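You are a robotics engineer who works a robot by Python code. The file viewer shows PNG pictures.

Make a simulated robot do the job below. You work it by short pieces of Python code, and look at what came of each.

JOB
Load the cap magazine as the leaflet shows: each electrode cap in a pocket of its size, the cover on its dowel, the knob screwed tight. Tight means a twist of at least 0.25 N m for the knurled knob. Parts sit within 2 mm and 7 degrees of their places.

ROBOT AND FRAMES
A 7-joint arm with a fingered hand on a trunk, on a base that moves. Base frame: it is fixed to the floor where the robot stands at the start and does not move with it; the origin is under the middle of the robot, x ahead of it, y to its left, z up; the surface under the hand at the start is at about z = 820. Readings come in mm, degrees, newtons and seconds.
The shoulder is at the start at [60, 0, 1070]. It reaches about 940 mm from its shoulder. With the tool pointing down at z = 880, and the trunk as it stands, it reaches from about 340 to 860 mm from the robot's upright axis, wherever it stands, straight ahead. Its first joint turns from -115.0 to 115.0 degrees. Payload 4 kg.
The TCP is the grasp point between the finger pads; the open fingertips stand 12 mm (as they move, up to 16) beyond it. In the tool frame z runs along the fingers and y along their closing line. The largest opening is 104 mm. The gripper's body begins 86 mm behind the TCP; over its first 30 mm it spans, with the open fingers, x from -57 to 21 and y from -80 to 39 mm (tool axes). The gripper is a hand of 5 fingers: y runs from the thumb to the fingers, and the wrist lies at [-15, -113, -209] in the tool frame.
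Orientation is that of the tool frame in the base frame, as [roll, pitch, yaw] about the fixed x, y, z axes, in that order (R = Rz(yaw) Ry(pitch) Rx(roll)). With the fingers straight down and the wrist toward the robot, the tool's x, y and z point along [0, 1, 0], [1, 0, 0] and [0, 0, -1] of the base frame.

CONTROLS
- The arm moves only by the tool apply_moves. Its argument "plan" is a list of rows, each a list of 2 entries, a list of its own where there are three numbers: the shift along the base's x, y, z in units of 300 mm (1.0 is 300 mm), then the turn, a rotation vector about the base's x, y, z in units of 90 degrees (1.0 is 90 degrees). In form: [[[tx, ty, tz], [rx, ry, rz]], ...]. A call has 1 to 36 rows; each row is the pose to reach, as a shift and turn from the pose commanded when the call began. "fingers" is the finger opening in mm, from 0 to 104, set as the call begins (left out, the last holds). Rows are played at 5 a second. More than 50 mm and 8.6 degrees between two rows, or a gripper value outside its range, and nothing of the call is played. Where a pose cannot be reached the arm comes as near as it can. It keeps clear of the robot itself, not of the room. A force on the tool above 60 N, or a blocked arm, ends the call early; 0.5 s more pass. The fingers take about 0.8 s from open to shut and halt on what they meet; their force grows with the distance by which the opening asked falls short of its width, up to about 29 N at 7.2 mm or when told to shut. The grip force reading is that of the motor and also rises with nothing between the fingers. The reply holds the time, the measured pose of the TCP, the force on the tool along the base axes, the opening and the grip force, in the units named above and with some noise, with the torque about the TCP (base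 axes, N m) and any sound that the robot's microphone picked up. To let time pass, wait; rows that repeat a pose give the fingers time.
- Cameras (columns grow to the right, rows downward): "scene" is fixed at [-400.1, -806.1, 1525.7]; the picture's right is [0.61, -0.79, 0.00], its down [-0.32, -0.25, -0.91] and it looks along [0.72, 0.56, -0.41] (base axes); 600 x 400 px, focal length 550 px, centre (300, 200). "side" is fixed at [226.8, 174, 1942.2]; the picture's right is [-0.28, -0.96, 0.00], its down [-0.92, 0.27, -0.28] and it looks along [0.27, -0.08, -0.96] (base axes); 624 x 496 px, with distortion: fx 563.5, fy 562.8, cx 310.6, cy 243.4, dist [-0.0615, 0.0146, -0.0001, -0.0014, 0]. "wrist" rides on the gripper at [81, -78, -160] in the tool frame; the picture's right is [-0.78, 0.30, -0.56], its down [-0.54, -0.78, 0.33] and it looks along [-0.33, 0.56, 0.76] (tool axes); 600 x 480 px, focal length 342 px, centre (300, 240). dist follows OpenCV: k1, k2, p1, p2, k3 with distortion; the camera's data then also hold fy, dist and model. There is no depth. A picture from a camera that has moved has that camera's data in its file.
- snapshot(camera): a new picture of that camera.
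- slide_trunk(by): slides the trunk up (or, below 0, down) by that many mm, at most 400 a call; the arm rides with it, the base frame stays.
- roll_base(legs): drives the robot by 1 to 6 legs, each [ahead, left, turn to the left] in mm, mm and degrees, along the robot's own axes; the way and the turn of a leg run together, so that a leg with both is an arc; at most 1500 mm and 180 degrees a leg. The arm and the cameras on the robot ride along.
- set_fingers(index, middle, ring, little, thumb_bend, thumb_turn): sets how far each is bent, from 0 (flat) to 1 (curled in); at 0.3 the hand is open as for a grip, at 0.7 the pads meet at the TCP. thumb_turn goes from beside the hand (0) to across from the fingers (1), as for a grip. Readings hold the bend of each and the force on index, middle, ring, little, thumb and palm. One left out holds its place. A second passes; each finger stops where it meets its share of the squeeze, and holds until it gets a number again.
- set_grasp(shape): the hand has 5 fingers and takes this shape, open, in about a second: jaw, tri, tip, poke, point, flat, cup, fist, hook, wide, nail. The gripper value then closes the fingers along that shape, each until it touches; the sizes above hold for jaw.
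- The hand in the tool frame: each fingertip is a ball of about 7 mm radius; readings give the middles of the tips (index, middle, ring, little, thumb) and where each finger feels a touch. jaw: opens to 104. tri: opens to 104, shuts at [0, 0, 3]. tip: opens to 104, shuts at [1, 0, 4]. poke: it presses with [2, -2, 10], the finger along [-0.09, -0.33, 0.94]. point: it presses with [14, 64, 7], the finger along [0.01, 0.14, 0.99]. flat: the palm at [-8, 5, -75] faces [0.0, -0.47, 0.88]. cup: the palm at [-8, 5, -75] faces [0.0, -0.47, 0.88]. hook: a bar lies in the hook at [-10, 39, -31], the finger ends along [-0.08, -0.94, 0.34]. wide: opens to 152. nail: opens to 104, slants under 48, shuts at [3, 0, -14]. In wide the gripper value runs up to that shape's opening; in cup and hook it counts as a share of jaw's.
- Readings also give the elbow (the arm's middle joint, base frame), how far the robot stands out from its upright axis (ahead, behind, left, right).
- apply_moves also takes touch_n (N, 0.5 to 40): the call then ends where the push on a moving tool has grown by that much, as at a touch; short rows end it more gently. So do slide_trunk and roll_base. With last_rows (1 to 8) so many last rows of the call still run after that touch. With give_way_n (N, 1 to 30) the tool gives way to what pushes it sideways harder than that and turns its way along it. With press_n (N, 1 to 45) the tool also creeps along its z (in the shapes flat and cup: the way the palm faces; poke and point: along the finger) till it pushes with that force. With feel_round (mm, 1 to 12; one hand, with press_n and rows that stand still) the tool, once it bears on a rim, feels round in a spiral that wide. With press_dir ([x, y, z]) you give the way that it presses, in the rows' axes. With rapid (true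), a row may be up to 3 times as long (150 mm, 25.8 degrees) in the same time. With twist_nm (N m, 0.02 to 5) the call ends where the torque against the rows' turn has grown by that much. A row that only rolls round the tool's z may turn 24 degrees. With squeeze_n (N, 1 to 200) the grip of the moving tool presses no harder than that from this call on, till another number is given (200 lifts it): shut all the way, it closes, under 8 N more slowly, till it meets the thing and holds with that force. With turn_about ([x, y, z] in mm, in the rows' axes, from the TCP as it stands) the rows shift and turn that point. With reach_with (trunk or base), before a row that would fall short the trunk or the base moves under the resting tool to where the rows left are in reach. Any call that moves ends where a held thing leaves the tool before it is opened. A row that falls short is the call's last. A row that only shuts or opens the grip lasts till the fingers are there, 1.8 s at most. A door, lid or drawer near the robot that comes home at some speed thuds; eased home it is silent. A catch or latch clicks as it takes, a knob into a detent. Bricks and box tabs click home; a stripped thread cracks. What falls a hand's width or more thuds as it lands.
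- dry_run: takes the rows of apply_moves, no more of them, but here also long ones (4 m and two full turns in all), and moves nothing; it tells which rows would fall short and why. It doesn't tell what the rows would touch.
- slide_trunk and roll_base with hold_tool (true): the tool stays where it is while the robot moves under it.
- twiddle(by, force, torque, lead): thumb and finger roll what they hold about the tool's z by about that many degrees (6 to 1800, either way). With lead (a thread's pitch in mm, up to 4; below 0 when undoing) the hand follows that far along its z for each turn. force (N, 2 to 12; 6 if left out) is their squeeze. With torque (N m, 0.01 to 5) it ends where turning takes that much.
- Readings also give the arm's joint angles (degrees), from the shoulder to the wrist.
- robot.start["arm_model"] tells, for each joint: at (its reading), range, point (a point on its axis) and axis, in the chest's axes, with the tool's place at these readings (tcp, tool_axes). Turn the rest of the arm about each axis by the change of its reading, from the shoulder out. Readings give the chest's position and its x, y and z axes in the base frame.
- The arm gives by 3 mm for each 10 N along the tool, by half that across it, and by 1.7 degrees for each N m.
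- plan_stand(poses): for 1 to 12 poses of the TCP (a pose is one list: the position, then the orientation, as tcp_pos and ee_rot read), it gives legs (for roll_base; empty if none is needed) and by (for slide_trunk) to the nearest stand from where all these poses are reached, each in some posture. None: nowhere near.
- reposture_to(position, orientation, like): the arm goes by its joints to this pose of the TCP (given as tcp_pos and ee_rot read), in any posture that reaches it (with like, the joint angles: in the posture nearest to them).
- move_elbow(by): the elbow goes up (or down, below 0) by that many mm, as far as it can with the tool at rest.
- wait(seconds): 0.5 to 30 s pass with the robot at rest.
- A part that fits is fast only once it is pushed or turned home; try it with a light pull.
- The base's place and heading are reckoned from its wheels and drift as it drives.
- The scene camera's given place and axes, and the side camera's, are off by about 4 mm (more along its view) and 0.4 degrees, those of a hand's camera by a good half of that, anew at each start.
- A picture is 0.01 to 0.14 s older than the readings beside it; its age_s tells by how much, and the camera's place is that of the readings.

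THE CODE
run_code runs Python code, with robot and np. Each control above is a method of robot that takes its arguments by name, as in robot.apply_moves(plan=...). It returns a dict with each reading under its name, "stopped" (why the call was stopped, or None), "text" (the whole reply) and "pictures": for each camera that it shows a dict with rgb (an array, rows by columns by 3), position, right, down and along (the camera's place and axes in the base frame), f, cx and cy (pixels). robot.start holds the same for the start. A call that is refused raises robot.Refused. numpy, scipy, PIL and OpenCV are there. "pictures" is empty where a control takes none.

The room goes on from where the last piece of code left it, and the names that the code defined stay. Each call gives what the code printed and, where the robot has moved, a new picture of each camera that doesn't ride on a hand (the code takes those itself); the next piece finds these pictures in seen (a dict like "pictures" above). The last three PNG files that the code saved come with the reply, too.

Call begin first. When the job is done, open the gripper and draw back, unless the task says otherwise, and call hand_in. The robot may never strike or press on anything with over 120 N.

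Request:
begin()

```text
The code runs in /workdir/runs/start0.
time_s: 0.0
tcp_pos: [477.8, -42.3, 1184.4]
ee_rot: [-180.0, -0.1, 90.1]
contact_force: [-0.2, 0.1, 0.3]
torque: [0.0, -0.01, 0.01]
grip_width: 103.6
gripper_force: 0.1
shape: jaw
bend: [0.3, 0.3, 0.3, 0.3, 0.3, 0.97]
finger forces: [0.0, 0.1, 0.0, 0.0, 0.0, 0.0]
fingertips: [[6.5, 58.3, 2.6], [-10.9, 59.3, 3.9], [-28.4, 59.1, 0.1], [-43.4, 57.0, -18.5], [0.1, -58.9, 1.9]]
joint angles: [16.5, -6.5, 5.1, 100.3, 9.6, 50.2, -15.0]
elbow: [22.4, 13.3, 1416.5]
trunk travel left (down, up): [-650.0, 340.0]
robot x, y, heading: [-0.1, 0.5, -0.1]
stands out: [554.0, 276.0, 276.0, 276.0]
chest position: [0.9, 1.0, 1070.8]
chest axes: [[1.0, 0.0, -0.0006], [0.0, 1.0, -0.0005], [0.0006, 0.0005, 1.0]]
at 0 s; pictures: scene, side
```

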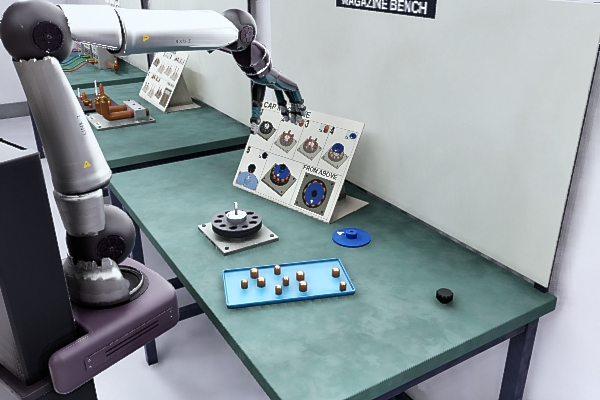

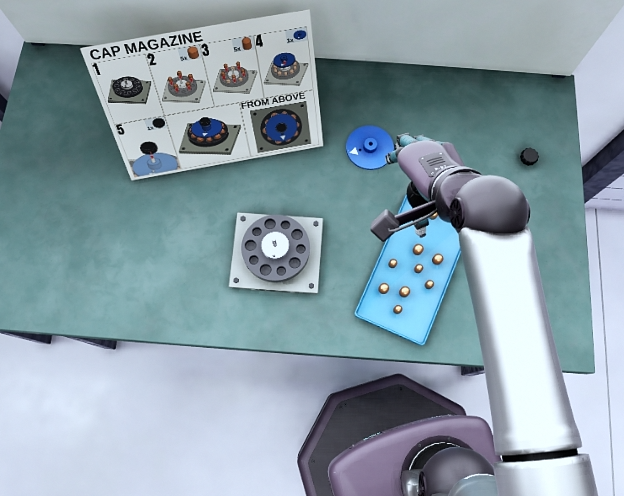

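```python
from PIL import Image
import cv2, json
print(robot.start.keys())
print({k:(v if k!='pictures' else None) for k,v in robot.start.items() if k not in('text',)})
for c,p in robot.start['pictures'].items(): print(c,{k:v for k,v in p.items() if k!='rgb'})
r=robot.snapshot(camera='wrist')
p=r['pictures']['wrist']; print({k:v for k,v in p.items() if k!='rgb'})
Image.fromarray(p['rgb']).save('w.png')
s=robot.start['pictures']['side']['rgb']
Image.fromarray(s[0:190,70:340]).resize((1350,950),Image.LANCZOS).save('a.png')
s=robot.start['pictures']['scene']['rgb']
Image.fromarray(s[90:320,180:470]).resize((1160,920),Image.LANCZOS).save('b.png')
```

```text
dict_keys(['stopped', 'text', 'time_s', 'tcp_pos', 'ee_rot', 'contact_force', 'torque', 'grip_width', 'gripper_force', 'shape', 'bend', 'finger forces', 'fingertips', 'joint angles', 'elbow', 'trunk travel left (down, up)', 'robot x, y, heading', 'stands out', 'chest position', 'chest axes', 'pictures', 'arm_model'])
{'stopped': None, 'time_s': 0.0, 'tcp_pos': [477.8, -42.3, 1184.4], 'ee_rot': [-180.0, -0.1, 90.1], 'contact_force': [-0.2, 0.1, 0.3], 'torque': [0.0, -0.01, 0.01], 'grip_width': 103.6, 'gripper_force': 0.1, 'shape': 'jaw', 'bend': [0.3, 0.3, 0.3, 0.3, 0.3, 0.97], 'finger forces': [0.0, 0.1, 0.0, 0.0, 0.0, 0.0], 'fingertips': [[6.5, 58.3, 2.6], [-10.9, 59.3, 3.9], [-28.4, 59.1, 0.1], [-43.4, 57.0, -18.5], [0.1, -58.9, 1.9]], 'joint angles': [16.5, -6.5, 5.1, 100.3, 9.6, 50.2, -15.0], 'elbow': [22.4, 13.3, 1416.5], 'trunk travel left (down, up)': [-650.0, 340.0], 'robot x, y, heading': [-0.1, 0.5, -0.1], 'stands out': [554.0, 276.0, 276.0, 276.0], 'chest position': [0.9, 1.0, 1070.8], 'chest axes': [[1.0, 0.0, -0.0006], [0.0, 1.0, -0.0005], [0.0006, 0.0005, 1.0]], 'pictures': None, 'arm_model': {'at': [16.53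, -6.55, 5.13, 100.26, 9.57, 50.16, -15.0], 'range': [[-112.0, 112.0], [-18.0, 155.0], [-147.0, 147.0], [2.0, 152.0], [-164.0, 164.0], [-115.0, 115.0], [-172.0, 172.0]], 'point': [[59.4, -0.5, -99.9], [59.3, -0.6, 0.1], [47.8, 2.8, 104.5], [20.8, 10.6, 347.8], [130.4, -11.6, 340.6], [363.1, -58.9, 325.2], [405.3, -58.8, 269.4]], 'axis': [[0.0006, 0.0005, -1.0], [0.2846, 0.9587, 0.0007], [-0.11, 0.0319, 0.9934], [0.1983, 0.9801, -0.0095], [0.978, -0.1985, -0.0646], [0.2064, 0.9659, 0.1565], [0.6025, 0.0006, -0.7981]], 'slides': [False, False, False, False, False, False, False], 'tcp': [476.8, -43.7, 116.1], 'tool_axes': [[-0.0002, 1.0, 0.0006], [1.0, 0.0002, 0.0009], [0.0009, 0.0006, -1.0]]}}
scene {'position': array([-400.1, -806.1, 1525.7]), 'right': array([ 0.6133, -0.7898,  0.    ]), 'down': array([-0.3202, -0.2486, -0.9141]), 'along': array([ 0.722 ,  0.5607, -0.4054]), 'f': 549.5, 'cx': 300.0, 'cy': 200.0, 'age_s': 0.06}
wrist {'position': array([ 402.1,   39. , 1344.1]), 'right': array([ 0.2971, -0.7759,  0.5565]), 'down': array([-0.776 , -0.5358, -0.3329]), 'along': array([ 0.5564, -0.3329, -0.7612]), 'f': 342.0, 'cx': 300.0, 'cy': 240.0, 'age_s': 0.026}
side {'position': array([ 226.8,  174. , 1942.2]), 'right': array([-0.2823, -0.9593,  0.    ]), 'down': array([-0.92  ,  0.2707, -0.2833]), 'along': array([ 0.2718, -0.08  , -0.959 ]), 'f': 563.5, 'cx': 310.6, 'cy': 243.4, 'fy': 562.8, 'dist': array([-0.0615,  0.0146, -0.0001, -0.0014,  0.    ]), 'model': 'radial', 'age_s': 0.07}
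{'position': array([ 402.1,   39. , 1344.1]), 'right': array([ 0.2971, -0.7759,  0.5565]), 'down': array([-0.776 , -0.5358, -0.3329]), 'along': array([ 0.5564, -0.3329, -0.7612]), 'f': 342.0, 'cx': 300.0, 'cy': 240.0, 'age_s': 0.026}
at 0 s; pictures: w.png, a.png, b.png
```

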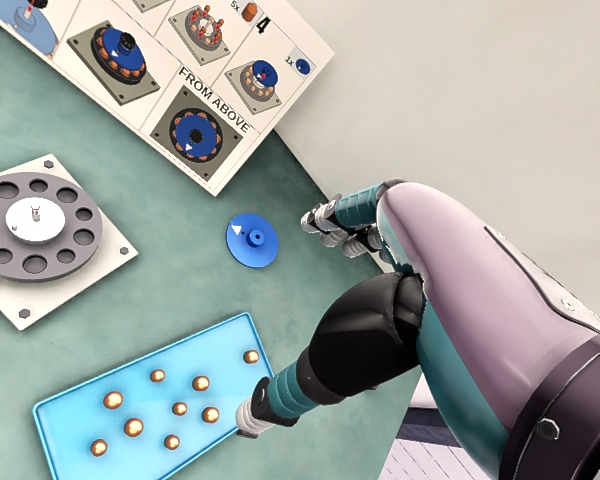

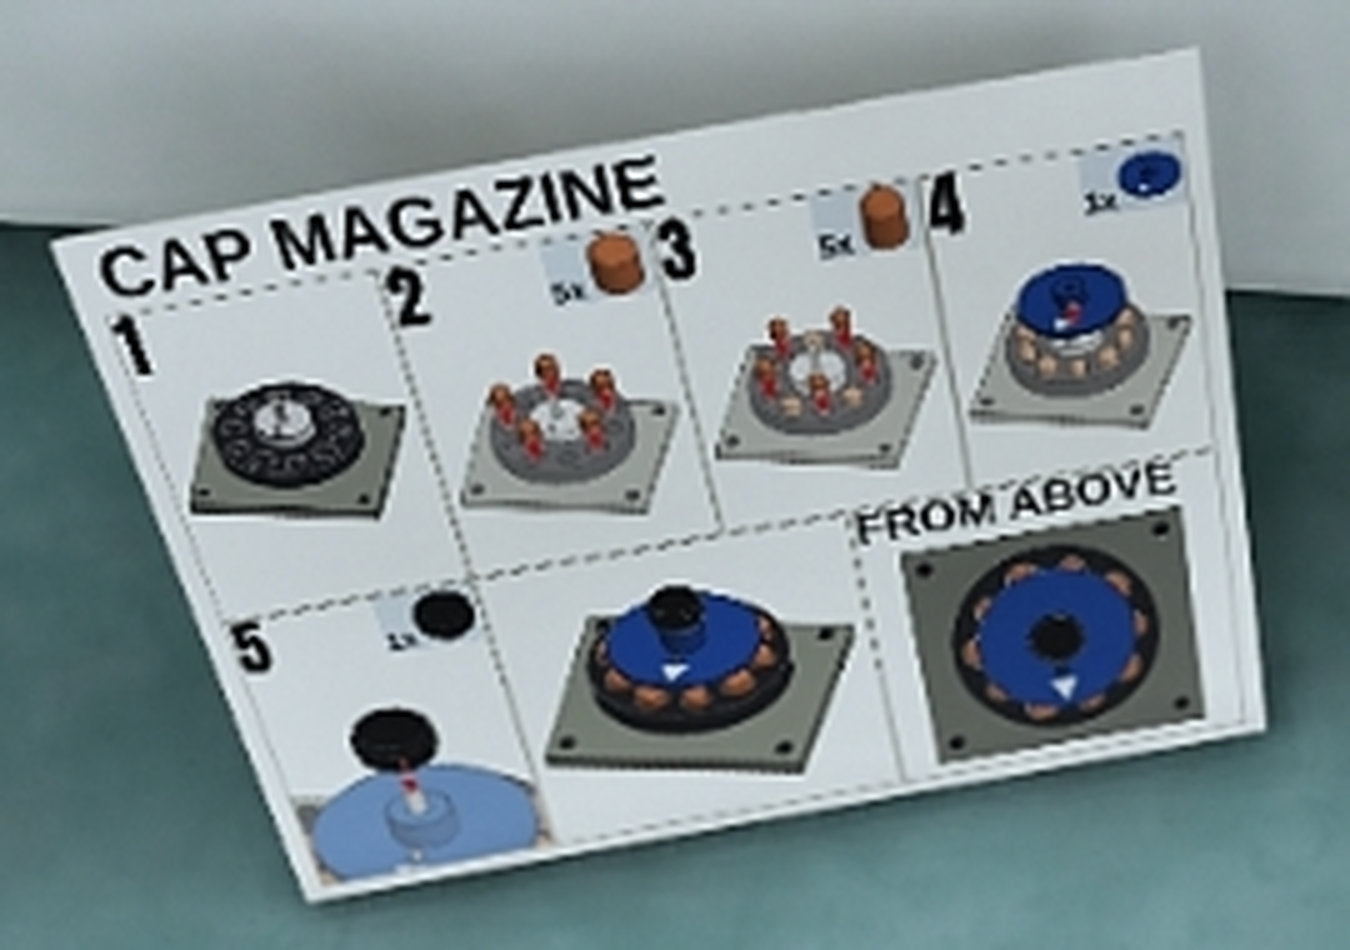

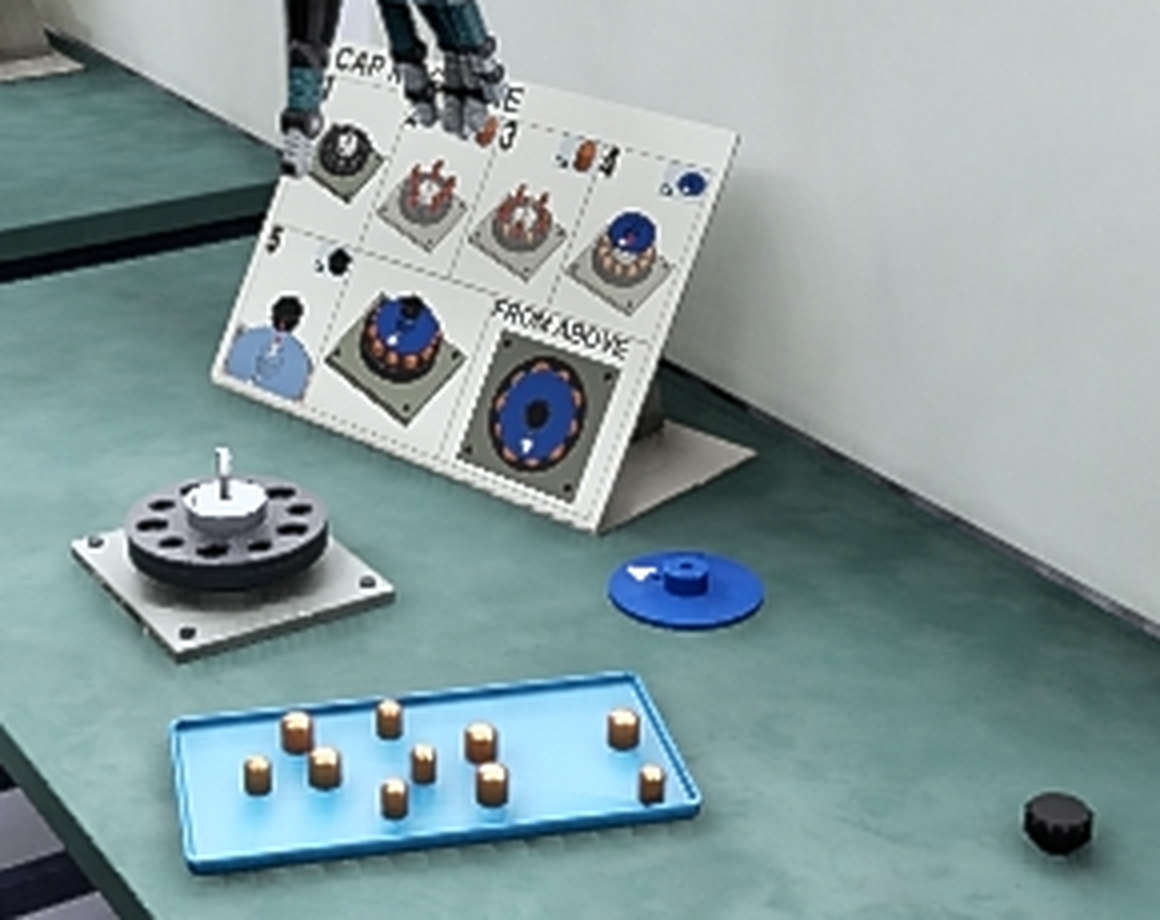

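```python
from scipy.spatial.transform import Rotation as Rot
import time
np.set_printoptions(precision=2,suppress=True,linewidth=160)
def ray(p,u,v):
    fx=p['f']; fy=p.get('fy',fx)
    if 'dist' in p and p['dist'] is not None:
        K=np.array([[fx,0,p['cx']],[0,fy,p['cy']],[0,0,1.]])
        x,y=cv2.undistortPoints(np.array([[[u,v]]],float),K,np.array(p['dist'],float))[0,0]
    else:
        x=(u-p['cx'])/fx; y=(v-p['cy'])/fy
    d=p['along']+x*p['right']+y*p['down']
    return np.array(p['position'],float), d/np.linalg.norm(d)
def bp(p,u,v,z):
    o,d=ray(p,u,v); return o+d*(z-o[2])/d[2]
def proj(p,X):
    X=np.atleast_2d(X)-p['position']
    x=X@p['right']/(X@p['along']); y=X@p['down']/(X@p['along'])
    if 'dist' in p and p['dist'] is not None:
        k1,k2,p1,p2,k3=p['dist']; r2=x*x+y*y; f=1+k1*r2+k2*r2**2+k3*r2**3
        x,y=x*f+2*p1*x*y+p2*(r2+2*x*x), y*f+p1*(r2+2*y*y)+2*p2*x*y
    return np.stack([p['cx']+p['f']*x,p['cy']+p.get('fy',p['f'])*y],-1).squeeze()
def tri(obs):
    A=np.zeros((3,3));b=np.zeros(3)
    for p,u,v in obs:
        o,d=ray(p,u,v); M=np.eye(3)-np.outer(d,d); A+=M; b+=M@o
    X=np.linalg.solve(A,b)
    return X,[np.round(proj(p,X)-[u,v],1).tolist() for p,u,v in obs]
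S0=robot.start['pictures']['side']; C0=robot.start['pictures']['scene']; W0=p
print('hub',tri([(S0,275,244),(C0,236.5,214),(W0,35,219)]))
print('cover',tri([(S0,371,144),(C0,351,231.5),(W0,256,236)]))
print('knob',tri([(S0,529,156),(C0,444.5,292)]))
print('plate corner',tri([(S0,318,293),(C0,225,253),(W0,21,329)]))
print('tray corner',tri([(S0,356,316),(C0,223,270),(W0,34,405)]))
for n,uv in dict(l1=(133,180),l2=(323,146)).items(): print(n,bp(S0,*uv,820))
print('leaflet top', tri([(S0,310,10),(C0,365,123),(W0,335,53)]))
print('edge',bp(S0,0,332,820),bp(S0,594,372,820),bp(S0,576,76,820),bp(S0,25,42,820))
```

```text
hub (array([546.82, 152.33, 891.26]), [[-0.1, -1.9], [-2.0, 0.3], [2.9, 1.3]])
cover (array([ 719.36, -103.23,  846.46]), [[-1.4, -1.9], [-2.1, 1.1], [3.0, 1.5]])
knob (array([ 596.29, -427.3 ,  849.67]), [[1.4, -2.4], [-2.4, 1.3]])
plate corner (array([443.59,  97.29, 836.23]), [[-1.2, -3.1], [-2.2, 0.4], [2.5, 3.6]])
tray corner (array([379.6 ,  39.25, 837.5 ]), [[-1.8, -3.9], [-2.1, 0.7], [1.2, 5.5]])
l1 [790.37 408.04 820.  ]
l2 [751.07  -8.69 820.  ]
leaflet top (array([ 898.79,  -22.72, 1090.26]), [[-0.1, -2.5], [-2.1, 1.8], [2.8, 0.1]])
edge [542.54 733.99 820.  ] [ 130.92 -383.71  820.  ] [ 760.42 -627.34  820.  ] [1215.79  589.91  820.  ]
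at 0 s; pictures: none, as the robot has not moved
```

```python
ST={'last':robot.start}
def Rm(e): return Rot.from_euler('xyz',e,degrees=True).as_matrix()
def pose(r=None):
    r=r or ST['last']; return np.array(r['tcp_pos'],float),Rm(r['ee_rot'])
def keep(r):
    ST['last']=r; return r
def show(r,extra=()):
    ks=['time_s','stopped','tcp_pos','ee_rot','contact_force','torque','grip_width','gripper_force','finger forces']+list(extra)
    print(' | '.join(f"{k}:{r.get(k)}" for k in ks))
R0=np.array([[0,1,0],[1,0,0],[0,0,-1.]]).T
def Rz(a): return Rot.from_euler('z',a,degrees=True).as_matrix()
def Rdown(yaw): return Rz(yaw)@R0
CMD={'p':pose()[0],'R':pose()[1]}
def rows_to(P,R,step=40,ang=7,p0=None,Rs=None):
    p0=CMD['p'] if p0 is None else p0; Rs=CMD['R'] if Rs is None else Rs
    d=np.array(P,float)-p0; rv=Rot.from_matrix(R@Rs.T).as_rotvec(degrees=True)
    n=int(max(1,np.ceil(np.linalg.norm(d)/step),np.ceil(np.linalg.norm(rv)/ang)))
    return [[(d*i/n/300).tolist(),(rv*i/n/90).tolist()] for i in range(1,n+1)]
def sync():
    CMD['p'],CMD['R']=pose()
def go(P,R=None,step=40,ang=7,hold=0,quiet=False,**kw):
    R=CMD['R'] if R is None else R
    P=np.array(P,float)
    rows=rows_to(P,R,step,ang)
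    if len(rows)+hold>36:
        rv=Rot.from_matrix(R@CMD['R'].T).as_rotvec()
        r=go((P+CMD['p'])/2,Rot.from_rotvec(rv/2).as_matrix()@CMD['R'],step,ang,0,True,**kw)
        if r['stopped']: 
            show(r); return r
        return go(P,R,step,ang,hold,quiet,**kw)
    rows+= [rows[-1]]*hold
    r=keep(robot.apply_moves(plan=rows,**kw))
    p,Rr=pose(r)
    if r['stopped'] or np.linalg.norm(p-P)>6 or 'press_n' in kw: sync()
    else: CMD['p'],CMD['R']=P,R
    if not quiet or r['stopped']: show(r)
    return r
CAMP=np.array([81,-78,-160.])
_p,_R=pose(robot.start)
CAMR=_R.T@np.stack([W0['right'],W0['down'],W0['along']],1)
CAMP=_R.T@(W0['position']-_p)
print(CAMR,CAMP)
def snap(name=None,cam='wrist'):
    r=robot.snapshot(camera=cam); p=r['pictures'][cam]
    p['tcp']=np.array(r['tcp_pos']); p['Rt']=Rm(r['ee_rot'])
    if name: Image.fromarray(p['rgb']).save(name)
    return p
def crop(p,u,v,w,h,s,name=None):
    x0=int(round(u-w/2));y0=int(round(v-h/2))
    im=Image.fromarray(p['rgb']).crop((x0,y0,x0+w,y0+h)).resize((w*s,h*s),Image.BICUBIC)
    if name: im.save(name)
    print('crop origin',x0,y0,'scale',s)
    return im
def campose(C,along,right):
    a=np.array(along,float);a/=np.linalg.norm(a); r=np.array(right,float); r-=a*(a@r); r/=np.linalg.norm(r)
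    Rc=np.stack([r,np.cross(a,r),a],1); R=Rc@CAMR.T
    U,_,V=np.linalg.svd(R);R=U@V
    return np.array(C)-R@CAMP,R
P,R=campose([560,200,1150],[0.8,0,-0.6],[0,-1,0]); print(P,Rot.from_matrix(R).as_euler('xyz',degrees=True),R)
print(robot.dry_run(plan=rows_to(P,R))['text'])
```

```text
[[-0.78 -0.54 -0.34]
 [ 0.3  -0.78  0.56]
 [-0.56  0.33  0.76]] [  81.71  -75.56 -159.56]
[ 689.82  203.3  1005.16] [158.25 -38.99  86.1 ] [[ 0.05  0.91  0.41]
 [ 0.78 -0.3   0.56]
 [ 0.63  0.29 -0.72]]
every row is in reach
fingertips at the last pose, as now bent (base frame): [[744.0, 192.0, 1025.0], [744.0, 179.0, 1014.0], [742.0, 163.0, 1006.0], [731.0, 142.0, 1010.0], [637.0, 221.0, 988.0]]
at 0 s; pictures: scene, side
```

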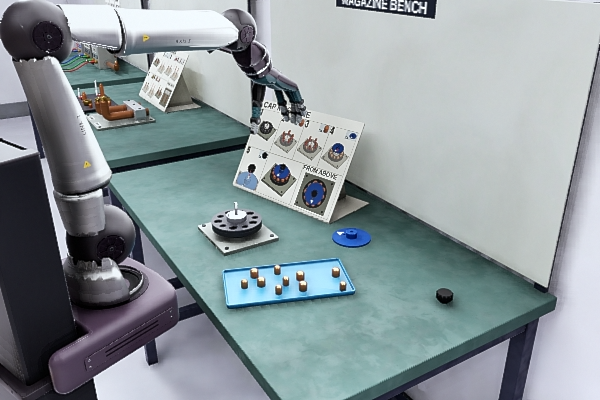

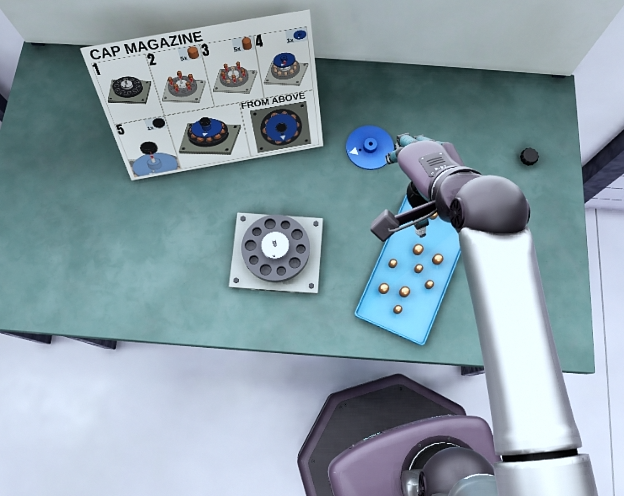

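```python
P,R=campose([590,130,1170],[0.8,0,-0.6],[0,-1,0])
r=go(P,R)
L1=snap()
crop(L1,300,240,600,480,2,'w.png')
```

```text
time_s:3.0 | stopped:None | tcp_pos:[720.8, 134.2, 1024.2] | ee_rot:[158.4, -38.9, 86.0] | contact_force:[-1.0, 0.0, -1.0] | torque:[0.04, 0.04, -0.01] | grip_width:103.9 | gripper_force:0.0 | finger forces:[0.0, 0.0, 0.1, 0.0, 0.0, 0.1]
Traceback (most recent call last):
  File "code4", line 4, in <module>
    L1=snap()
  File "code3", line 46, in snap
    p['tcp']=np.array(r['tcp_pos']); p['Rt']=Rm(r['ee_rot'])
                      ~^^^^^^^^^^^
KeyError: 'tcp_pos'
at 3 s; pictures: scene, side
```

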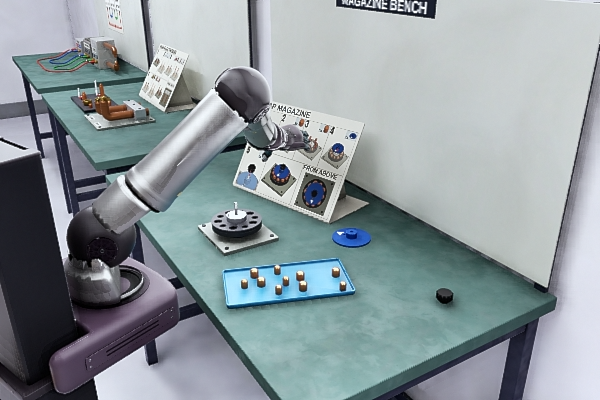

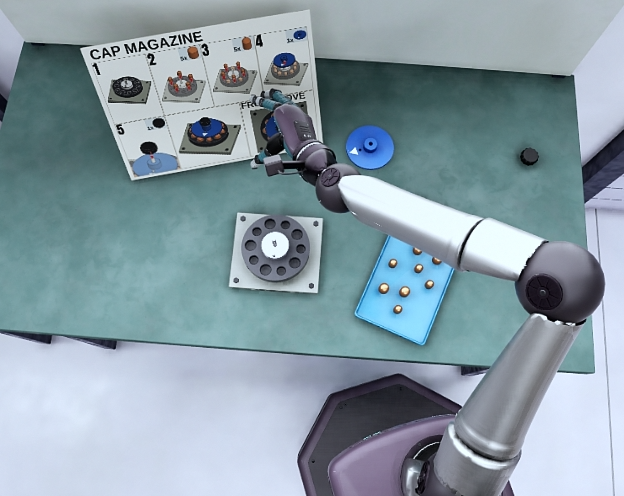

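```python
def snap(name=None,cam='wrist'):
    r=robot.snapshot(camera=cam); p=r['pictures'][cam]
    p['tcp'],p['Rt']=pose()
    if name: Image.fromarray(p['rgb']).save(name)
    return p
L1=snap()
crop(L1,300,240,600,480,2,'w.png')
print(ST['last']['text'])
print(L1['Rt'].T@(L1['position']-L1['tcp']))
```

```text
crop origin 0 0 scale 2
time_s: 3.0
tcp_pos: [720.8, 134.2, 1024.2]
ee_rot: [158.4, -38.9, 86.0]
contact_force: [-1.0, 0.0, -1.0]
torque: [0.04, 0.04, -0.01]
grip_width: 103.9
gripper_force: 0.0
shape: jaw
bend: [0.3, 0.3, 0.3, 0.3, 0.3, 0.97]
finger forces: [0.0, 0.0, 0.1, 0.0, 0.0, 0.1]
fingertips: [[6.5, 58.3, 2.6], [-10.9, 59.3, 3.9], [-28.4, 59.1, 0.1], [-43.4, 57.0, -18.5], [0.1, -58.9, 1.9]]
joint angles: [33.4, 49.0, 56.4, 94.5, 36.2, -18.2, -29.5]
elbow: [280.4, -143.3, 1301.3]
joints allow a turn about the tool's z of: [20.0, -190.0]
trunk travel left (down, up): [-650.0, 340.0]
robot x, y, heading: [-0.1, 0.5, -0.1]
stands out: [786.0, 276.0, 276.0, 276.0]
chest position: [2.1, -0.2, 1068.9]
chest axes: [[1.0, 0.0, -0.0018], [0.0, 1.0, -0.0003], [0.0018, 0.0003, 1.0]]
[  80.25  -76.53 -161.32]
at 3 s; pictures: w.png
```

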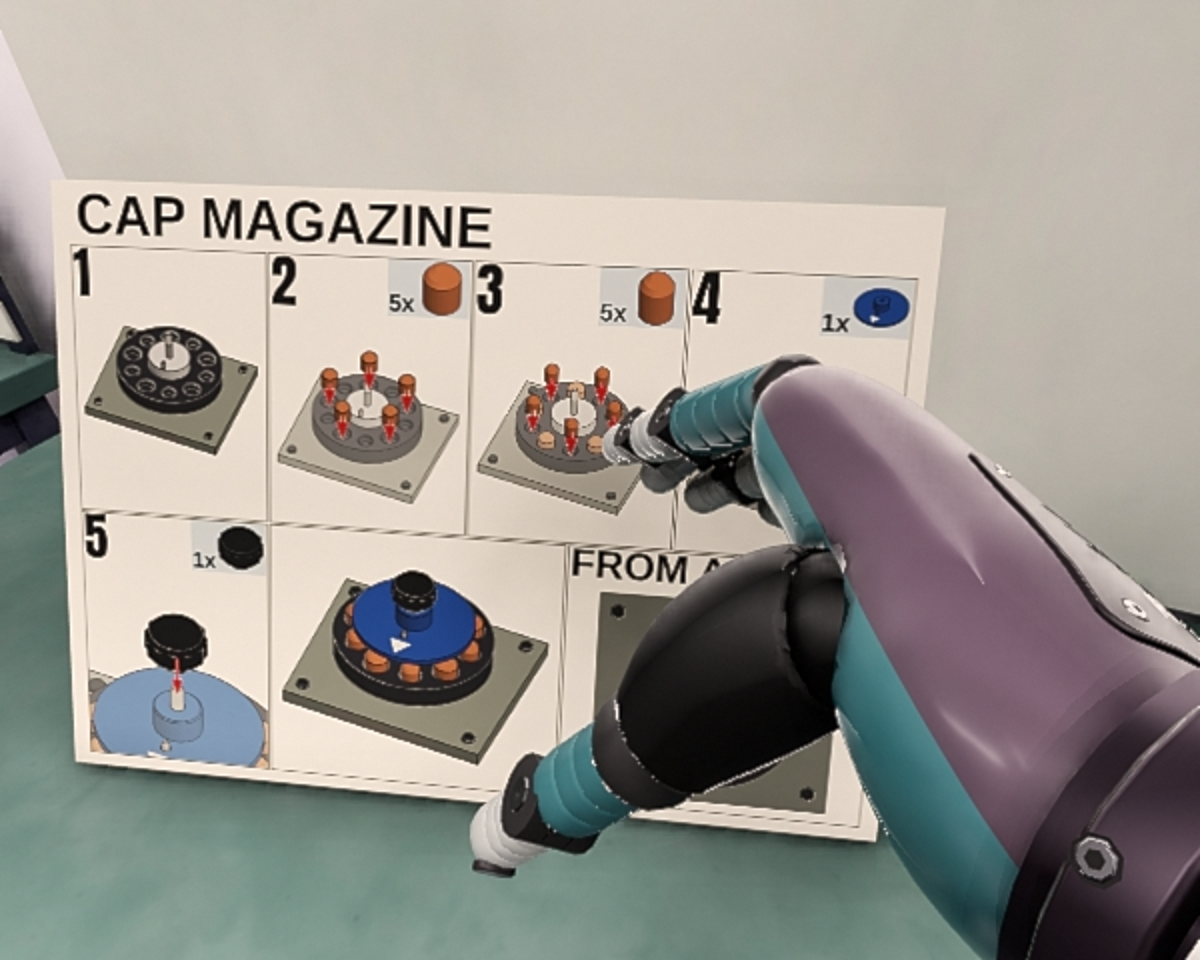

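```python
P,R=campose([600,-10,1130],[0.8,0,-0.6],[0,-1,0])
r=go(P,R)
L2=snap()
crop(L2,200,240,400,480,2,'a.png')
P,R=campose([520,110,1130],[0.15,0,-1],[0,-1,0])
print(P,Rot.from_matrix(R).as_euler('xyz',degrees=True))
print(robot.dry_run(plan=rows_to(P,R))['text'])
```

```text
time_s:4.3 | stopped:None | tcp_pos:[730.1, -5.6, 986.3] | ee_rot:[158.5, -38.9, 85.9] | contact_force:[-0.2, 0.5, -0.6] | torque:[0.02, 0.0, 0.02] | grip_width:103.9 | gripper_force:0.1 | finger forces:[0.0, 0.0, 0.1, 0.0, 0.0, 0.1]
crop origin 0 0 scale 2
[510.74 113.3  935.71] [-151.54  -24.26   58.28]
every row is in reach
fingertips at the last pose, as now bent (base frame): [[562.0, 102.0, 912.0], [554.0, 89.0, 904.0], [547.0, 73.0, 900.0], [542.0, 52.0, 910.0], [460.0, 131.0, 961.0]]
at 4 s; pictures: scene, side, a.png
```

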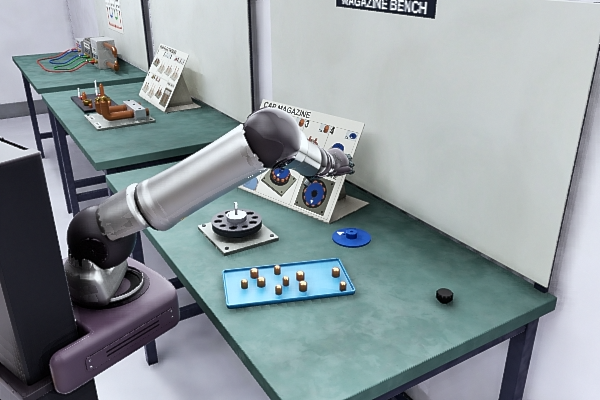

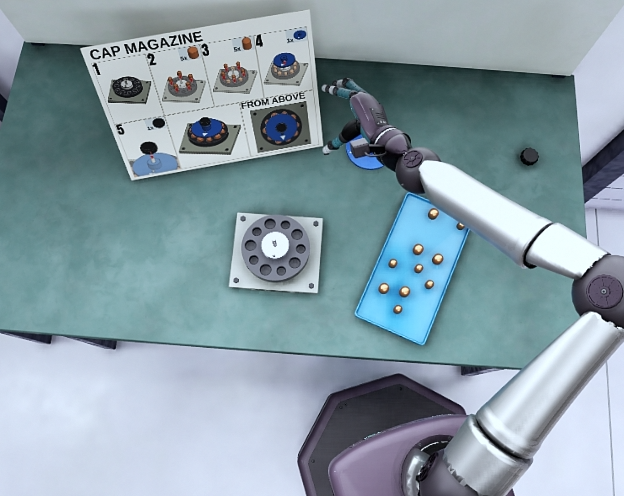

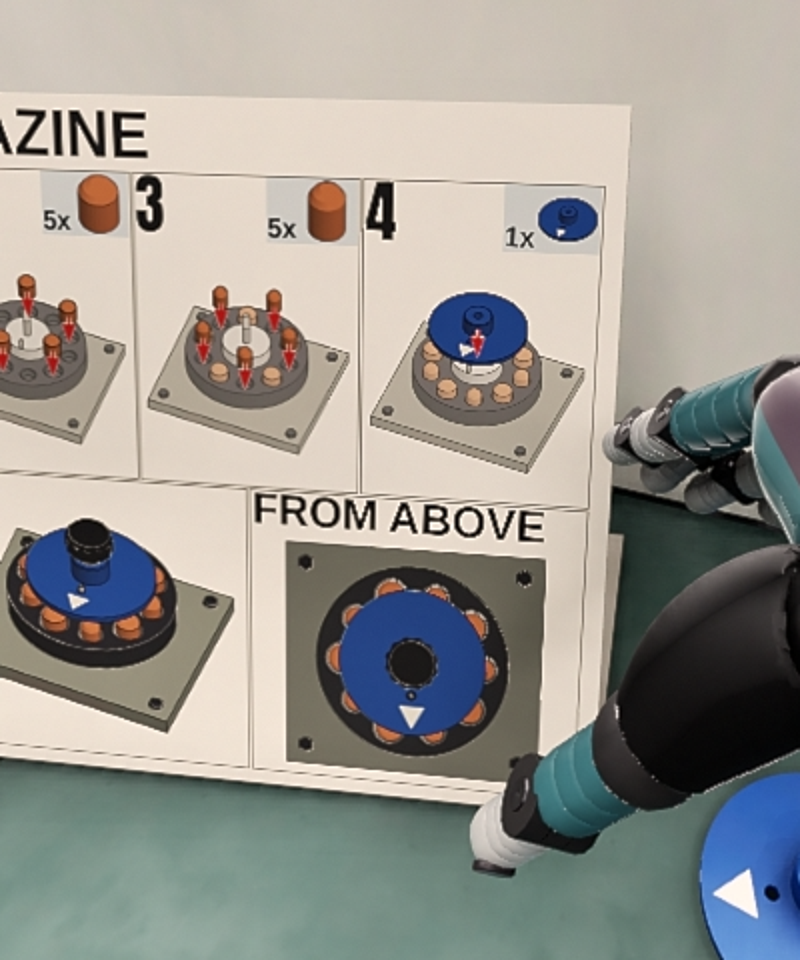

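```python
go([640,20,1060])
P,R=campose([520,100,1175],[0.1,0,-1],[0,-1,0])
r=go(P,R)
print(r['joint angles'])
M1=snap('w.png')
u,v=proj(M1,[547,152,870])
crop(M1,u,v,240,220,5,'a.png')
```

```text
time_s:5.6 | stopped:None | tcp_pos:[637.5, 19.7, 1058.8] | ee_rot:[158.4, -38.9, 85.9] | contact_force:[0.5, 1.1, 0.3] | torque:[0.01, 0.0, -0.02] | grip_width:103.9 | gripper_force:0.0 | finger forces:[0.0, 0.0, 0.0, 0.1, 0.0, 0.0]
time_s:7.7 | stopped:None | tcp_pos:[499.0, 102.9, 983.0] | ee_rot:[-148.9, -22.5, 57.1] | contact_force:[0.4, -0.5, -0.3] | torque:[0.0, 0.0, 0.01] | grip_width:103.9 | gripper_force:0.0 | finger forces:[0.1, 0.0, 0.0, 0.1, 0.0, 0.0]
[13.9, 18.6, 17.8, 108.0, 15.1, 37.0, 25.4]
crop origin 121 129 scale 5
at 8 s; pictures: scene, side, w.png, a.png
```

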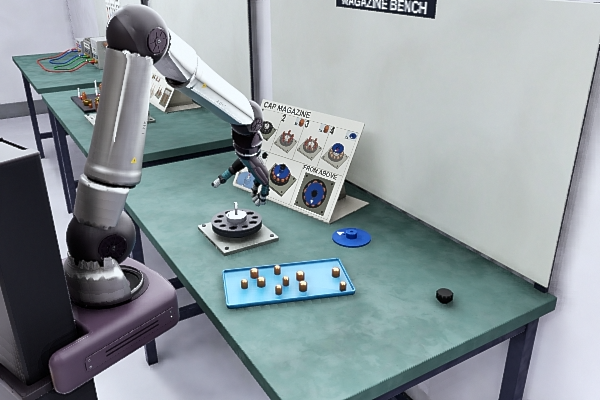

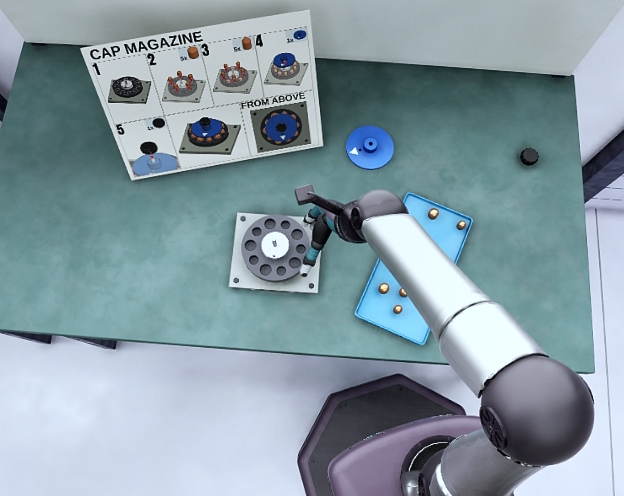

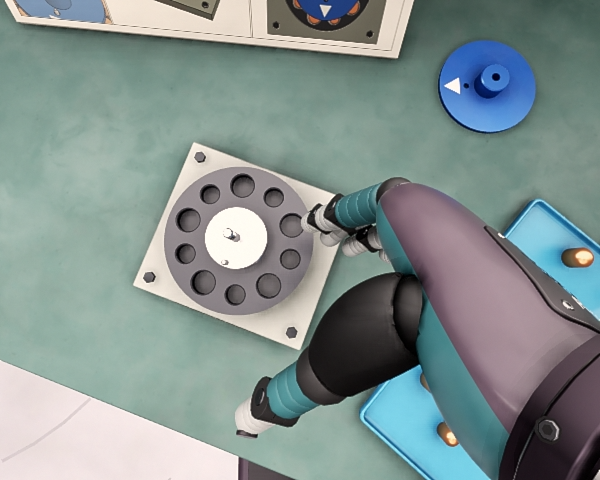

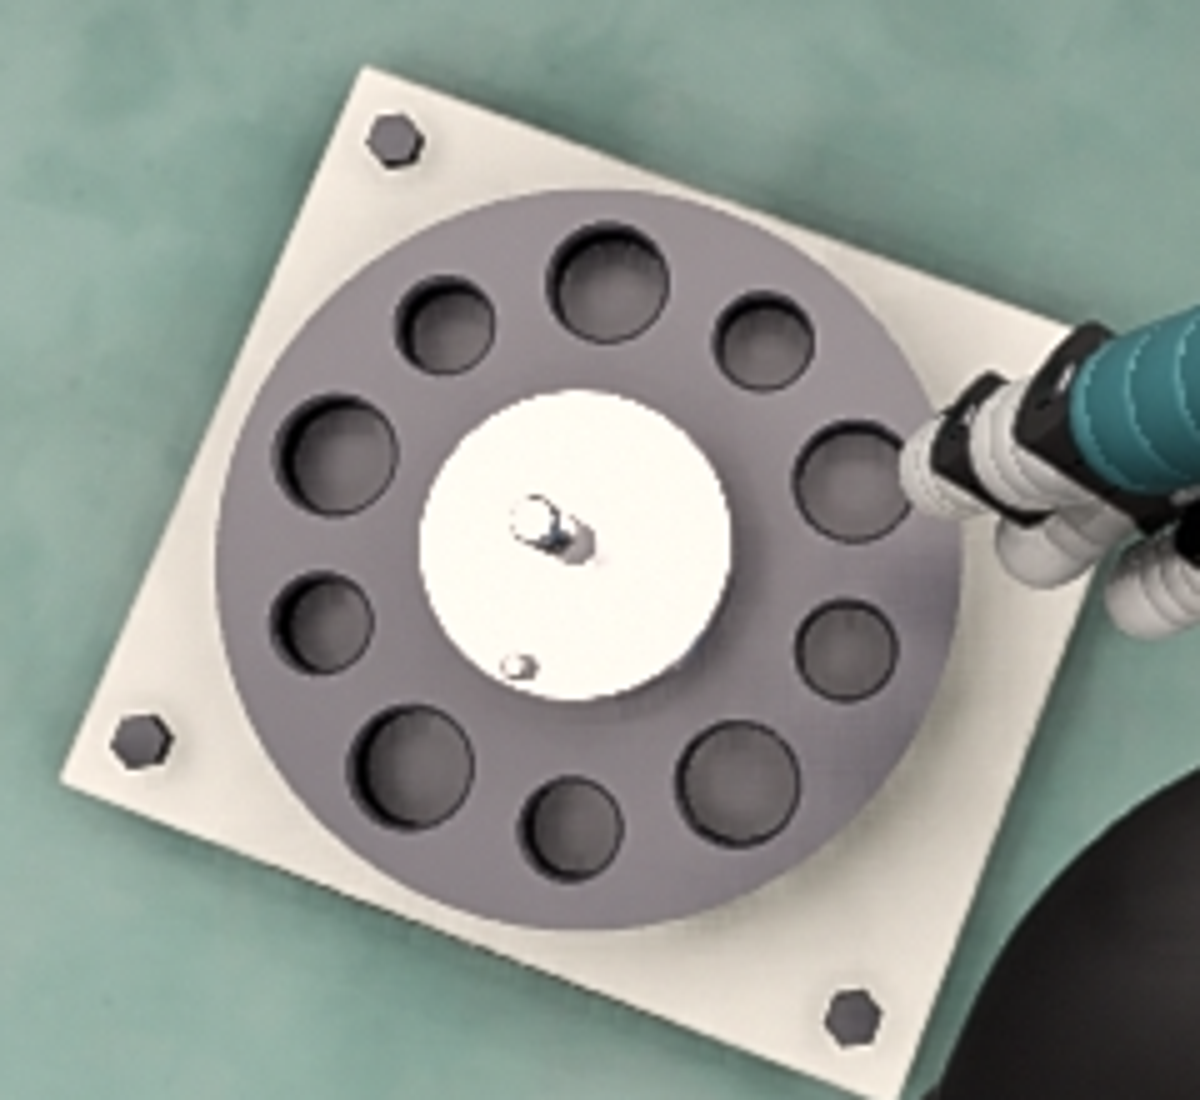

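```python
r=go([560,110,990],Rdown(0))
for sh in ['nail','tri','tip']:
    r=keep(robot.set_grasp(shape=sh)); print(sh,r['grip_width'],r['bend'],r['fingertips'])
    for w in [40,26,14]:
        r=go(CMD['p'],hold=4,fingers=w,quiet=True); print('  ',w,r['grip_width'],r['bend'],r['fingertips'])
    q=snap(sh+'.png')
```

```text
time_s:9.8 | stopped:None | tcp_pos:[560.3, 110.5, 991.8] | ee_rot:[180.0, -0.1, 89.8] | contact_force:[0.7, -0.3, 0.4] | torque:[0.02, 0.0, 0.04] | grip_width:103.9 | gripper_force:0.0 | finger forces:[0.0, 0.0, 0.1, 0.0, 0.0, 0.0]
nail 103.3 [0.3, 0.92, 0.94, 0.93, 0.3, 0.97] [[-0.4, 57.6, 2.9], [-9.4, -3.0, -44.7], [-24.9, -6.3, -53.4], [-36.0, -9.1, -57.1], [0.1, -58.9, 1.9]]
   40 40.3 [0.65, 0.93, 0.95, 0.96, 0.43, 1.0] [[1.5, 26.9, -14.3], [-9.0, -3.4, -46.8], [-24.7, -6.6, -56.7], [-36.3, -7.2, -61.8], [1.4, -28.8, -14.4]]
   26 26.4 [0.71, 0.93, 0.95, 0.96, 0.5, 1.0] [[1.2, 20.3, -13.8], [-9.0, -3.4, -46.8], [-24.4, -6.6, -55.3], [-36.9, -7.8, -61.7], [2.0, -20.9, -15.8]]
   14 13.7 [0.73, 0.93, 0.95, 0.96, 0.5, 1.0] [[3.2, 14.6, -13.1], [-9.0, -3.4, -46.8], [-25.3, -7.4, -55.9], [-36.9, -7.8, -61.7], [2.2, -15.1, -14.4]]
tri 97.1 [0.33, 0.33, 0.95, 0.96, 0.33, 0.97] [[8.0, 54.9, 4.1], [-8.9, 55.8, 4.2], [-25.3, -7.4, -55.9], [-36.9, -7.8, -61.7], [1.1, -58.6, 2.1]]
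   40 38.8 [0.54, 0.55, 0.95, 0.96, 0.56, 1.0] [[9.3, 27.6, 3.9], [-9.5, 27.3, 4.3], [-25.5, -6.8, -55.2], [-35.4, -8.0, -61.7], [0.3, -28.0, 3.3]]
   26 25.8 [0.6, 0.6, 0.95, 0.96, 0.6, 1.0] [[8.2, 19.6, 4.3], [-9.4, 19.7, 3.9], [-25.5, -6.8, -55.2], [-37.2, -8.4, -61.7], [-0.6, -20.6, 3.4]]
   14 14.4 [0.65, 0.64, 0.95, 0.96, 0.64, 1.0] [[9.2, 12.7, 3.7], [-9.0, 14.4, 4.4], [-25.3, -6.6, -55.6], [-36.5, -8.1, -61.5], [-0.4, -15.3, 2.4]]
tip 98.9 [0.3, 0.92, 0.95, 0.96, 0.33, 0.97] [[1.2, 58.3, 3.5], [-8.7, -3.0, -45.0], [-25.3, -6.6, -55.6], [-36.5, -8.1, -61.5], [-0.1, -58.4, 2.2]]
   40 41.4 [0.55, 0.93, 0.95, 0.96, 0.54, 1.0] [[0.3, 27.0, 3.7], [-8.6, -3.9, -47.1], [-24.6, -6.9, -55.2], [-37.4, -7.8, -61.6], [-0.1, -28.3, 3.5]]
   26 25.5 [0.6, 0.93, 0.95, 0.96, 0.62, 1.0] [[0.3, 19.6, 4.3], [-9.3, -3.6, -47.0], [-24.6, -6.9, -55.2], [-35.0, -8.2, -61.2], [0.0, -20.8, 3.3]]
   14 11.6 [0.63, 0.93, 0.95, 0.96, 0.65, 1.0] [[0.0, 14.0, 4.6], [-9.3, -3.6, -47.0], [-24.6, -6.9, -55.2], [-35.0, -8.2, -61.2], [0.5, -15.9, 3.0]]
at 30 s; pictures: scene, side, nail.png, tri.png, tip.png
```

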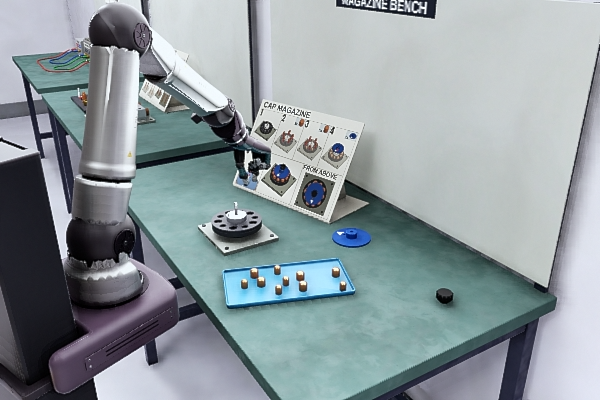

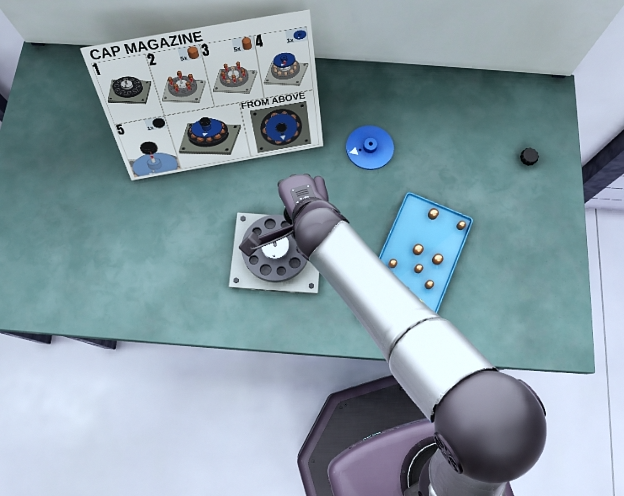

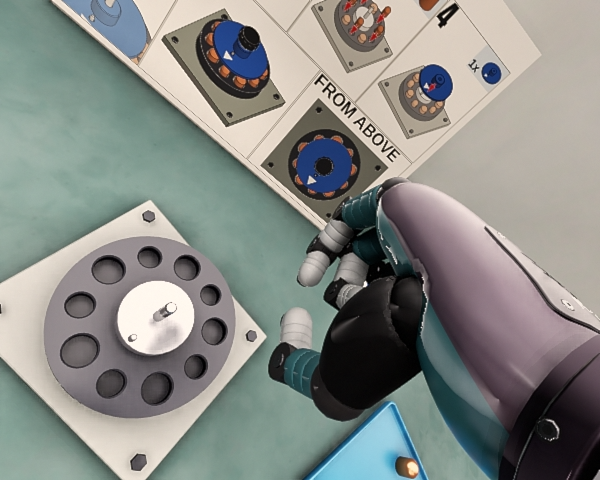

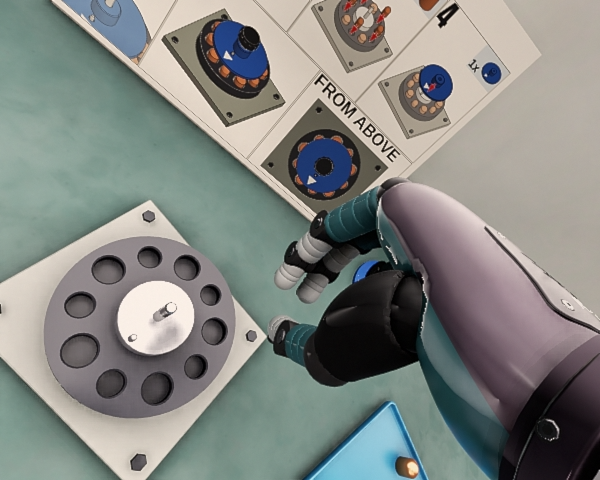

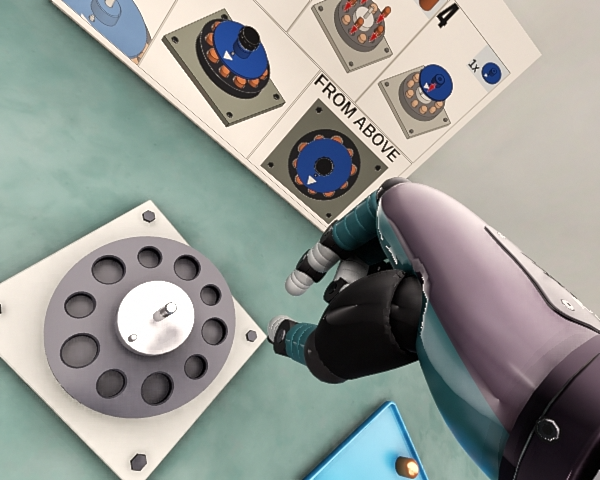

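```python
for i in range(4):
    q=snap(); print(q['position'],q['along']*100,q['right']*100)
for i in range(3):
    r=keep(robot.wait(seconds=0.5)); q=snap(); print(r['tcp_pos'],r['ee_rot'],q['position'],q['along']*100, q['Rt'].T@(q['position']-q['tcp']))
print(CMD)
HUB=np.array([547,152,880.])
VIEWS=[]
for yaw,off,z in [(0,(-50,25),960),(35,(-50,25),960),(70,(-50,25),960),(-35,(-50,25),960),(-70,(-50,25),960)]:
    R=Rdown(yaw)
    P=HUB+R@np.array([off[0],off[1],0]);P[2]=z
    d=robot.dry_run(plan=rows_to(P,R)); print(yaw,P,d['text'][:300])
```

```text
[ 481.4  188.4 1151.9] [ 55.4  -33.85 -76.06] [ 29.26 -77.62  55.85]
[ 481.4  188.4 1151.9] [ 55.4  -33.85 -76.06] [ 29.26 -77.62  55.85]
[ 481.4  188.4 1151.9] [ 55.4  -33.85 -76.06] [ 29.26 -77.62  55.85]
[ 481.4  188.4 1151.9] [ 55.4  -33.85 -76.06] [ 29.26 -77.62  55.85]
[559.6, 107.4, 992.0] [180.0, 0.0, 89.7] [ 481.4  188.4 1151.9] [ 55.39 -33.85 -76.06] [  80.59  -78.62 -159.9 ]
[559.6, 107.4, 992.0] [180.0, 0.0, 89.7] [ 481.4  188.4 1151.9] [ 55.4  -33.85 -76.06] [  80.59  -78.62 -159.9 ]
[559.6, 107.4, 992.0] [180.0, 0.0, 89.7] [ 481.4  188.4 1151.9] [ 55.4  -33.85 -76.06] [  80.59  -78.62 -159.9 ]
{'p': array([560., 110., 990.]), 'R': array([[ 0.,  1.,  0.],
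       [ 1.,  0.,  0.],
       [ 0.,  0., -1.]])}
0 [572. 102. 960.] every row is in reach
fingertips at the last pose, as now bent (base frame): [[586.0, 101.0, 956.0], [568.0, 92.0, 1008.0], [565.0, 76.0, 1016.0], [564.0, 65.0, 1023.0], [557.0, 101.0, 958.0]]
35 [596.16 125.38 960.  ] every row is in reach
fingertips at the last pose, as now bent (base frame): [[607.0, 133.0, 956.0], [598.0, 115.0, 1008.0], [604.0, 100.0, 1016.0], [610.0, 91.0, 1023.0], [584.0, 116.0, 958.0]]
70 [602.54 158.39 960.  ] every row is in reach
fingertips at the last pose, as now bent (base frame): [[607.0, 171.0, 956.0], [609.0, 151.0, 1008.0], [623.0, 142.0, 1016.0], [633.0, 138.0, 1023.0], [597.0, 144.0, 958.0]]
-35 [538.8  96.7 960. ] every row is in reach
fingertips at the last pose, as now bent (base frame): [[550.0, 88.0, 956.0], [530.0, 91.0, 1008.0], [518.0, 80.0, 1016.0], [511.0, 71.0, 1023.0], [526.0, 105.0, 958.0]]
-70 [508.57 111.41 960.  ] every row is in reach
fingertips at the last pose, as now bent (base frame): [[513.0, 97.0, 956.0], [499.0, 111.0, 1008.0], [483.0, 109.0, 1016.0], [472.0, 106.0, 1023.0], [503.0, 125.0, 958.0]]
at 32 s; pictures: scene, side
```

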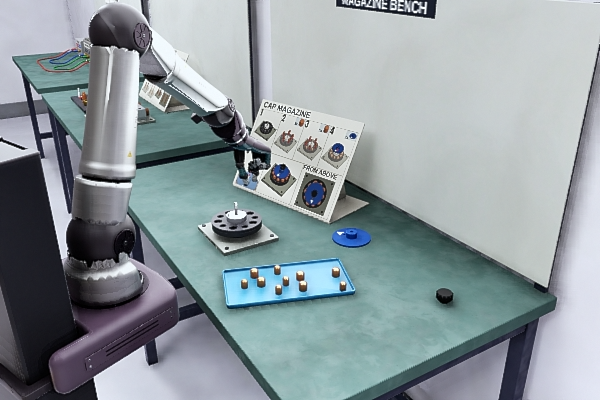

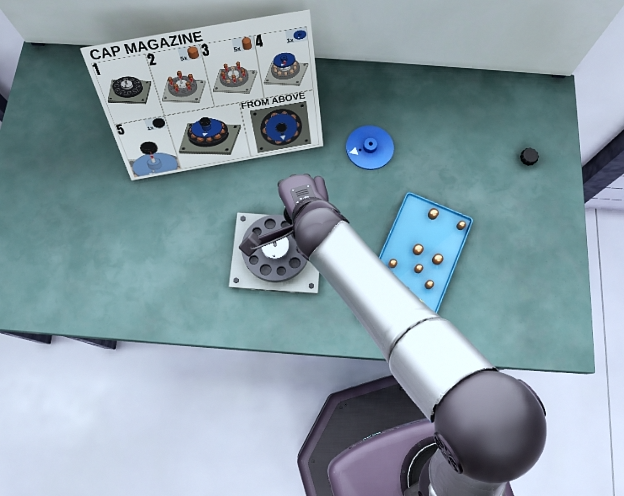

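```python
def view(P,R,lst=None,**kw):
    r=go(P,R,hold=3,quiet=True,**kw)
    q=snap(); q['cmd']=(CMD['p'].copy(),CMD['R'].copy())
    print(np.array(P),r['tcp_pos'],r['ee_rot'],'cam->',q['position']-CMD['R']@np.array([81,-78,-160.]),r['joint angles'],r.get("joints allow a turn about the tool's z of"))
    if lst is not None: lst.append(q)
    return q
for yaw,off,z in [(0,(-50,25),960),(35,(-50,25),960),(70,(-50,25),960),(-35,(-50,25),960),(-70,(-50,25),960)]:
    R=Rdown(yaw)
    P=HUB+R@np.array([off[0],off[1],0]);P[2]=z
    view(P,R,VIEWS)
def sheet(ps,name,cols=3,s=1):
    ims=[p['rgb'] if isinstance(p,dict) else np.array(p) for p in ps]
    h,w=ims[0].shape[:2]; rows=(len(ims)+cols-1)//cols
    S=np.zeros((rows*h,cols*w,3),np.uint8)
    for i,m in enumerate(ims): S[(i//cols)*h:(i//cols+1)*h,(i%cols)*w:(i%cols+1)*w]=m[:,:,:3]
    Image.fromarray(S).resize((int(cols*w*s),int(rows*h*s)),Image.BICUBIC).save(name)
sheet(VIEWS,'a.png')
```

```text
[572. 102. 960.] [573.0, 100.9, 960.3] [180.0, -0.1, 89.7] cam-> [571.2  99.7 960. ] [-11.4, 22.7, 0.7, 106.8, -28.9, 15.9, 37.8] [170.0, -200.0]
[596.16 125.38 960.  ] [596.4, 124.7, 960.8] [-179.8, 0.1, 124.9] cam-> [596.55 124.99 961.9 ] [26.7, 36.4, 44.9, 96.9, -18.8, 22.7, -15.3] [180.0, -130.0]
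[602.54 158.39 960.  ] [602.3, 157.6, 960.5] [-179.9, 0.0, 159.8] cam-> [602.19 157.39 961.2 ] [31.5, 54.5, 62.8, 82.2, -20.7, 44.9, -49.6] [200.0, -90.0]
[538.8  96.7 960. ] [537.8, 94.4, 960.3] [-179.9, 0.2, 54.8] cam-> [539.23  95.21 960.3 ] [-42.1, 24.4, -25.3, 107.0, -36.8, 34.4, 83.7] [150.0, -240.0]
[508.57 111.41 960.  ] [507.0, 111.2, 961.8] [180.0, 0.1, 19.9] cam-> [508.96 110.7  961.7 ] [-49.0, 30.5, -27.2, 98.1, -27.1, 60.6, 109.6] [110.0, -70.0]
at 44 s; pictures: scene, side, a.png
```

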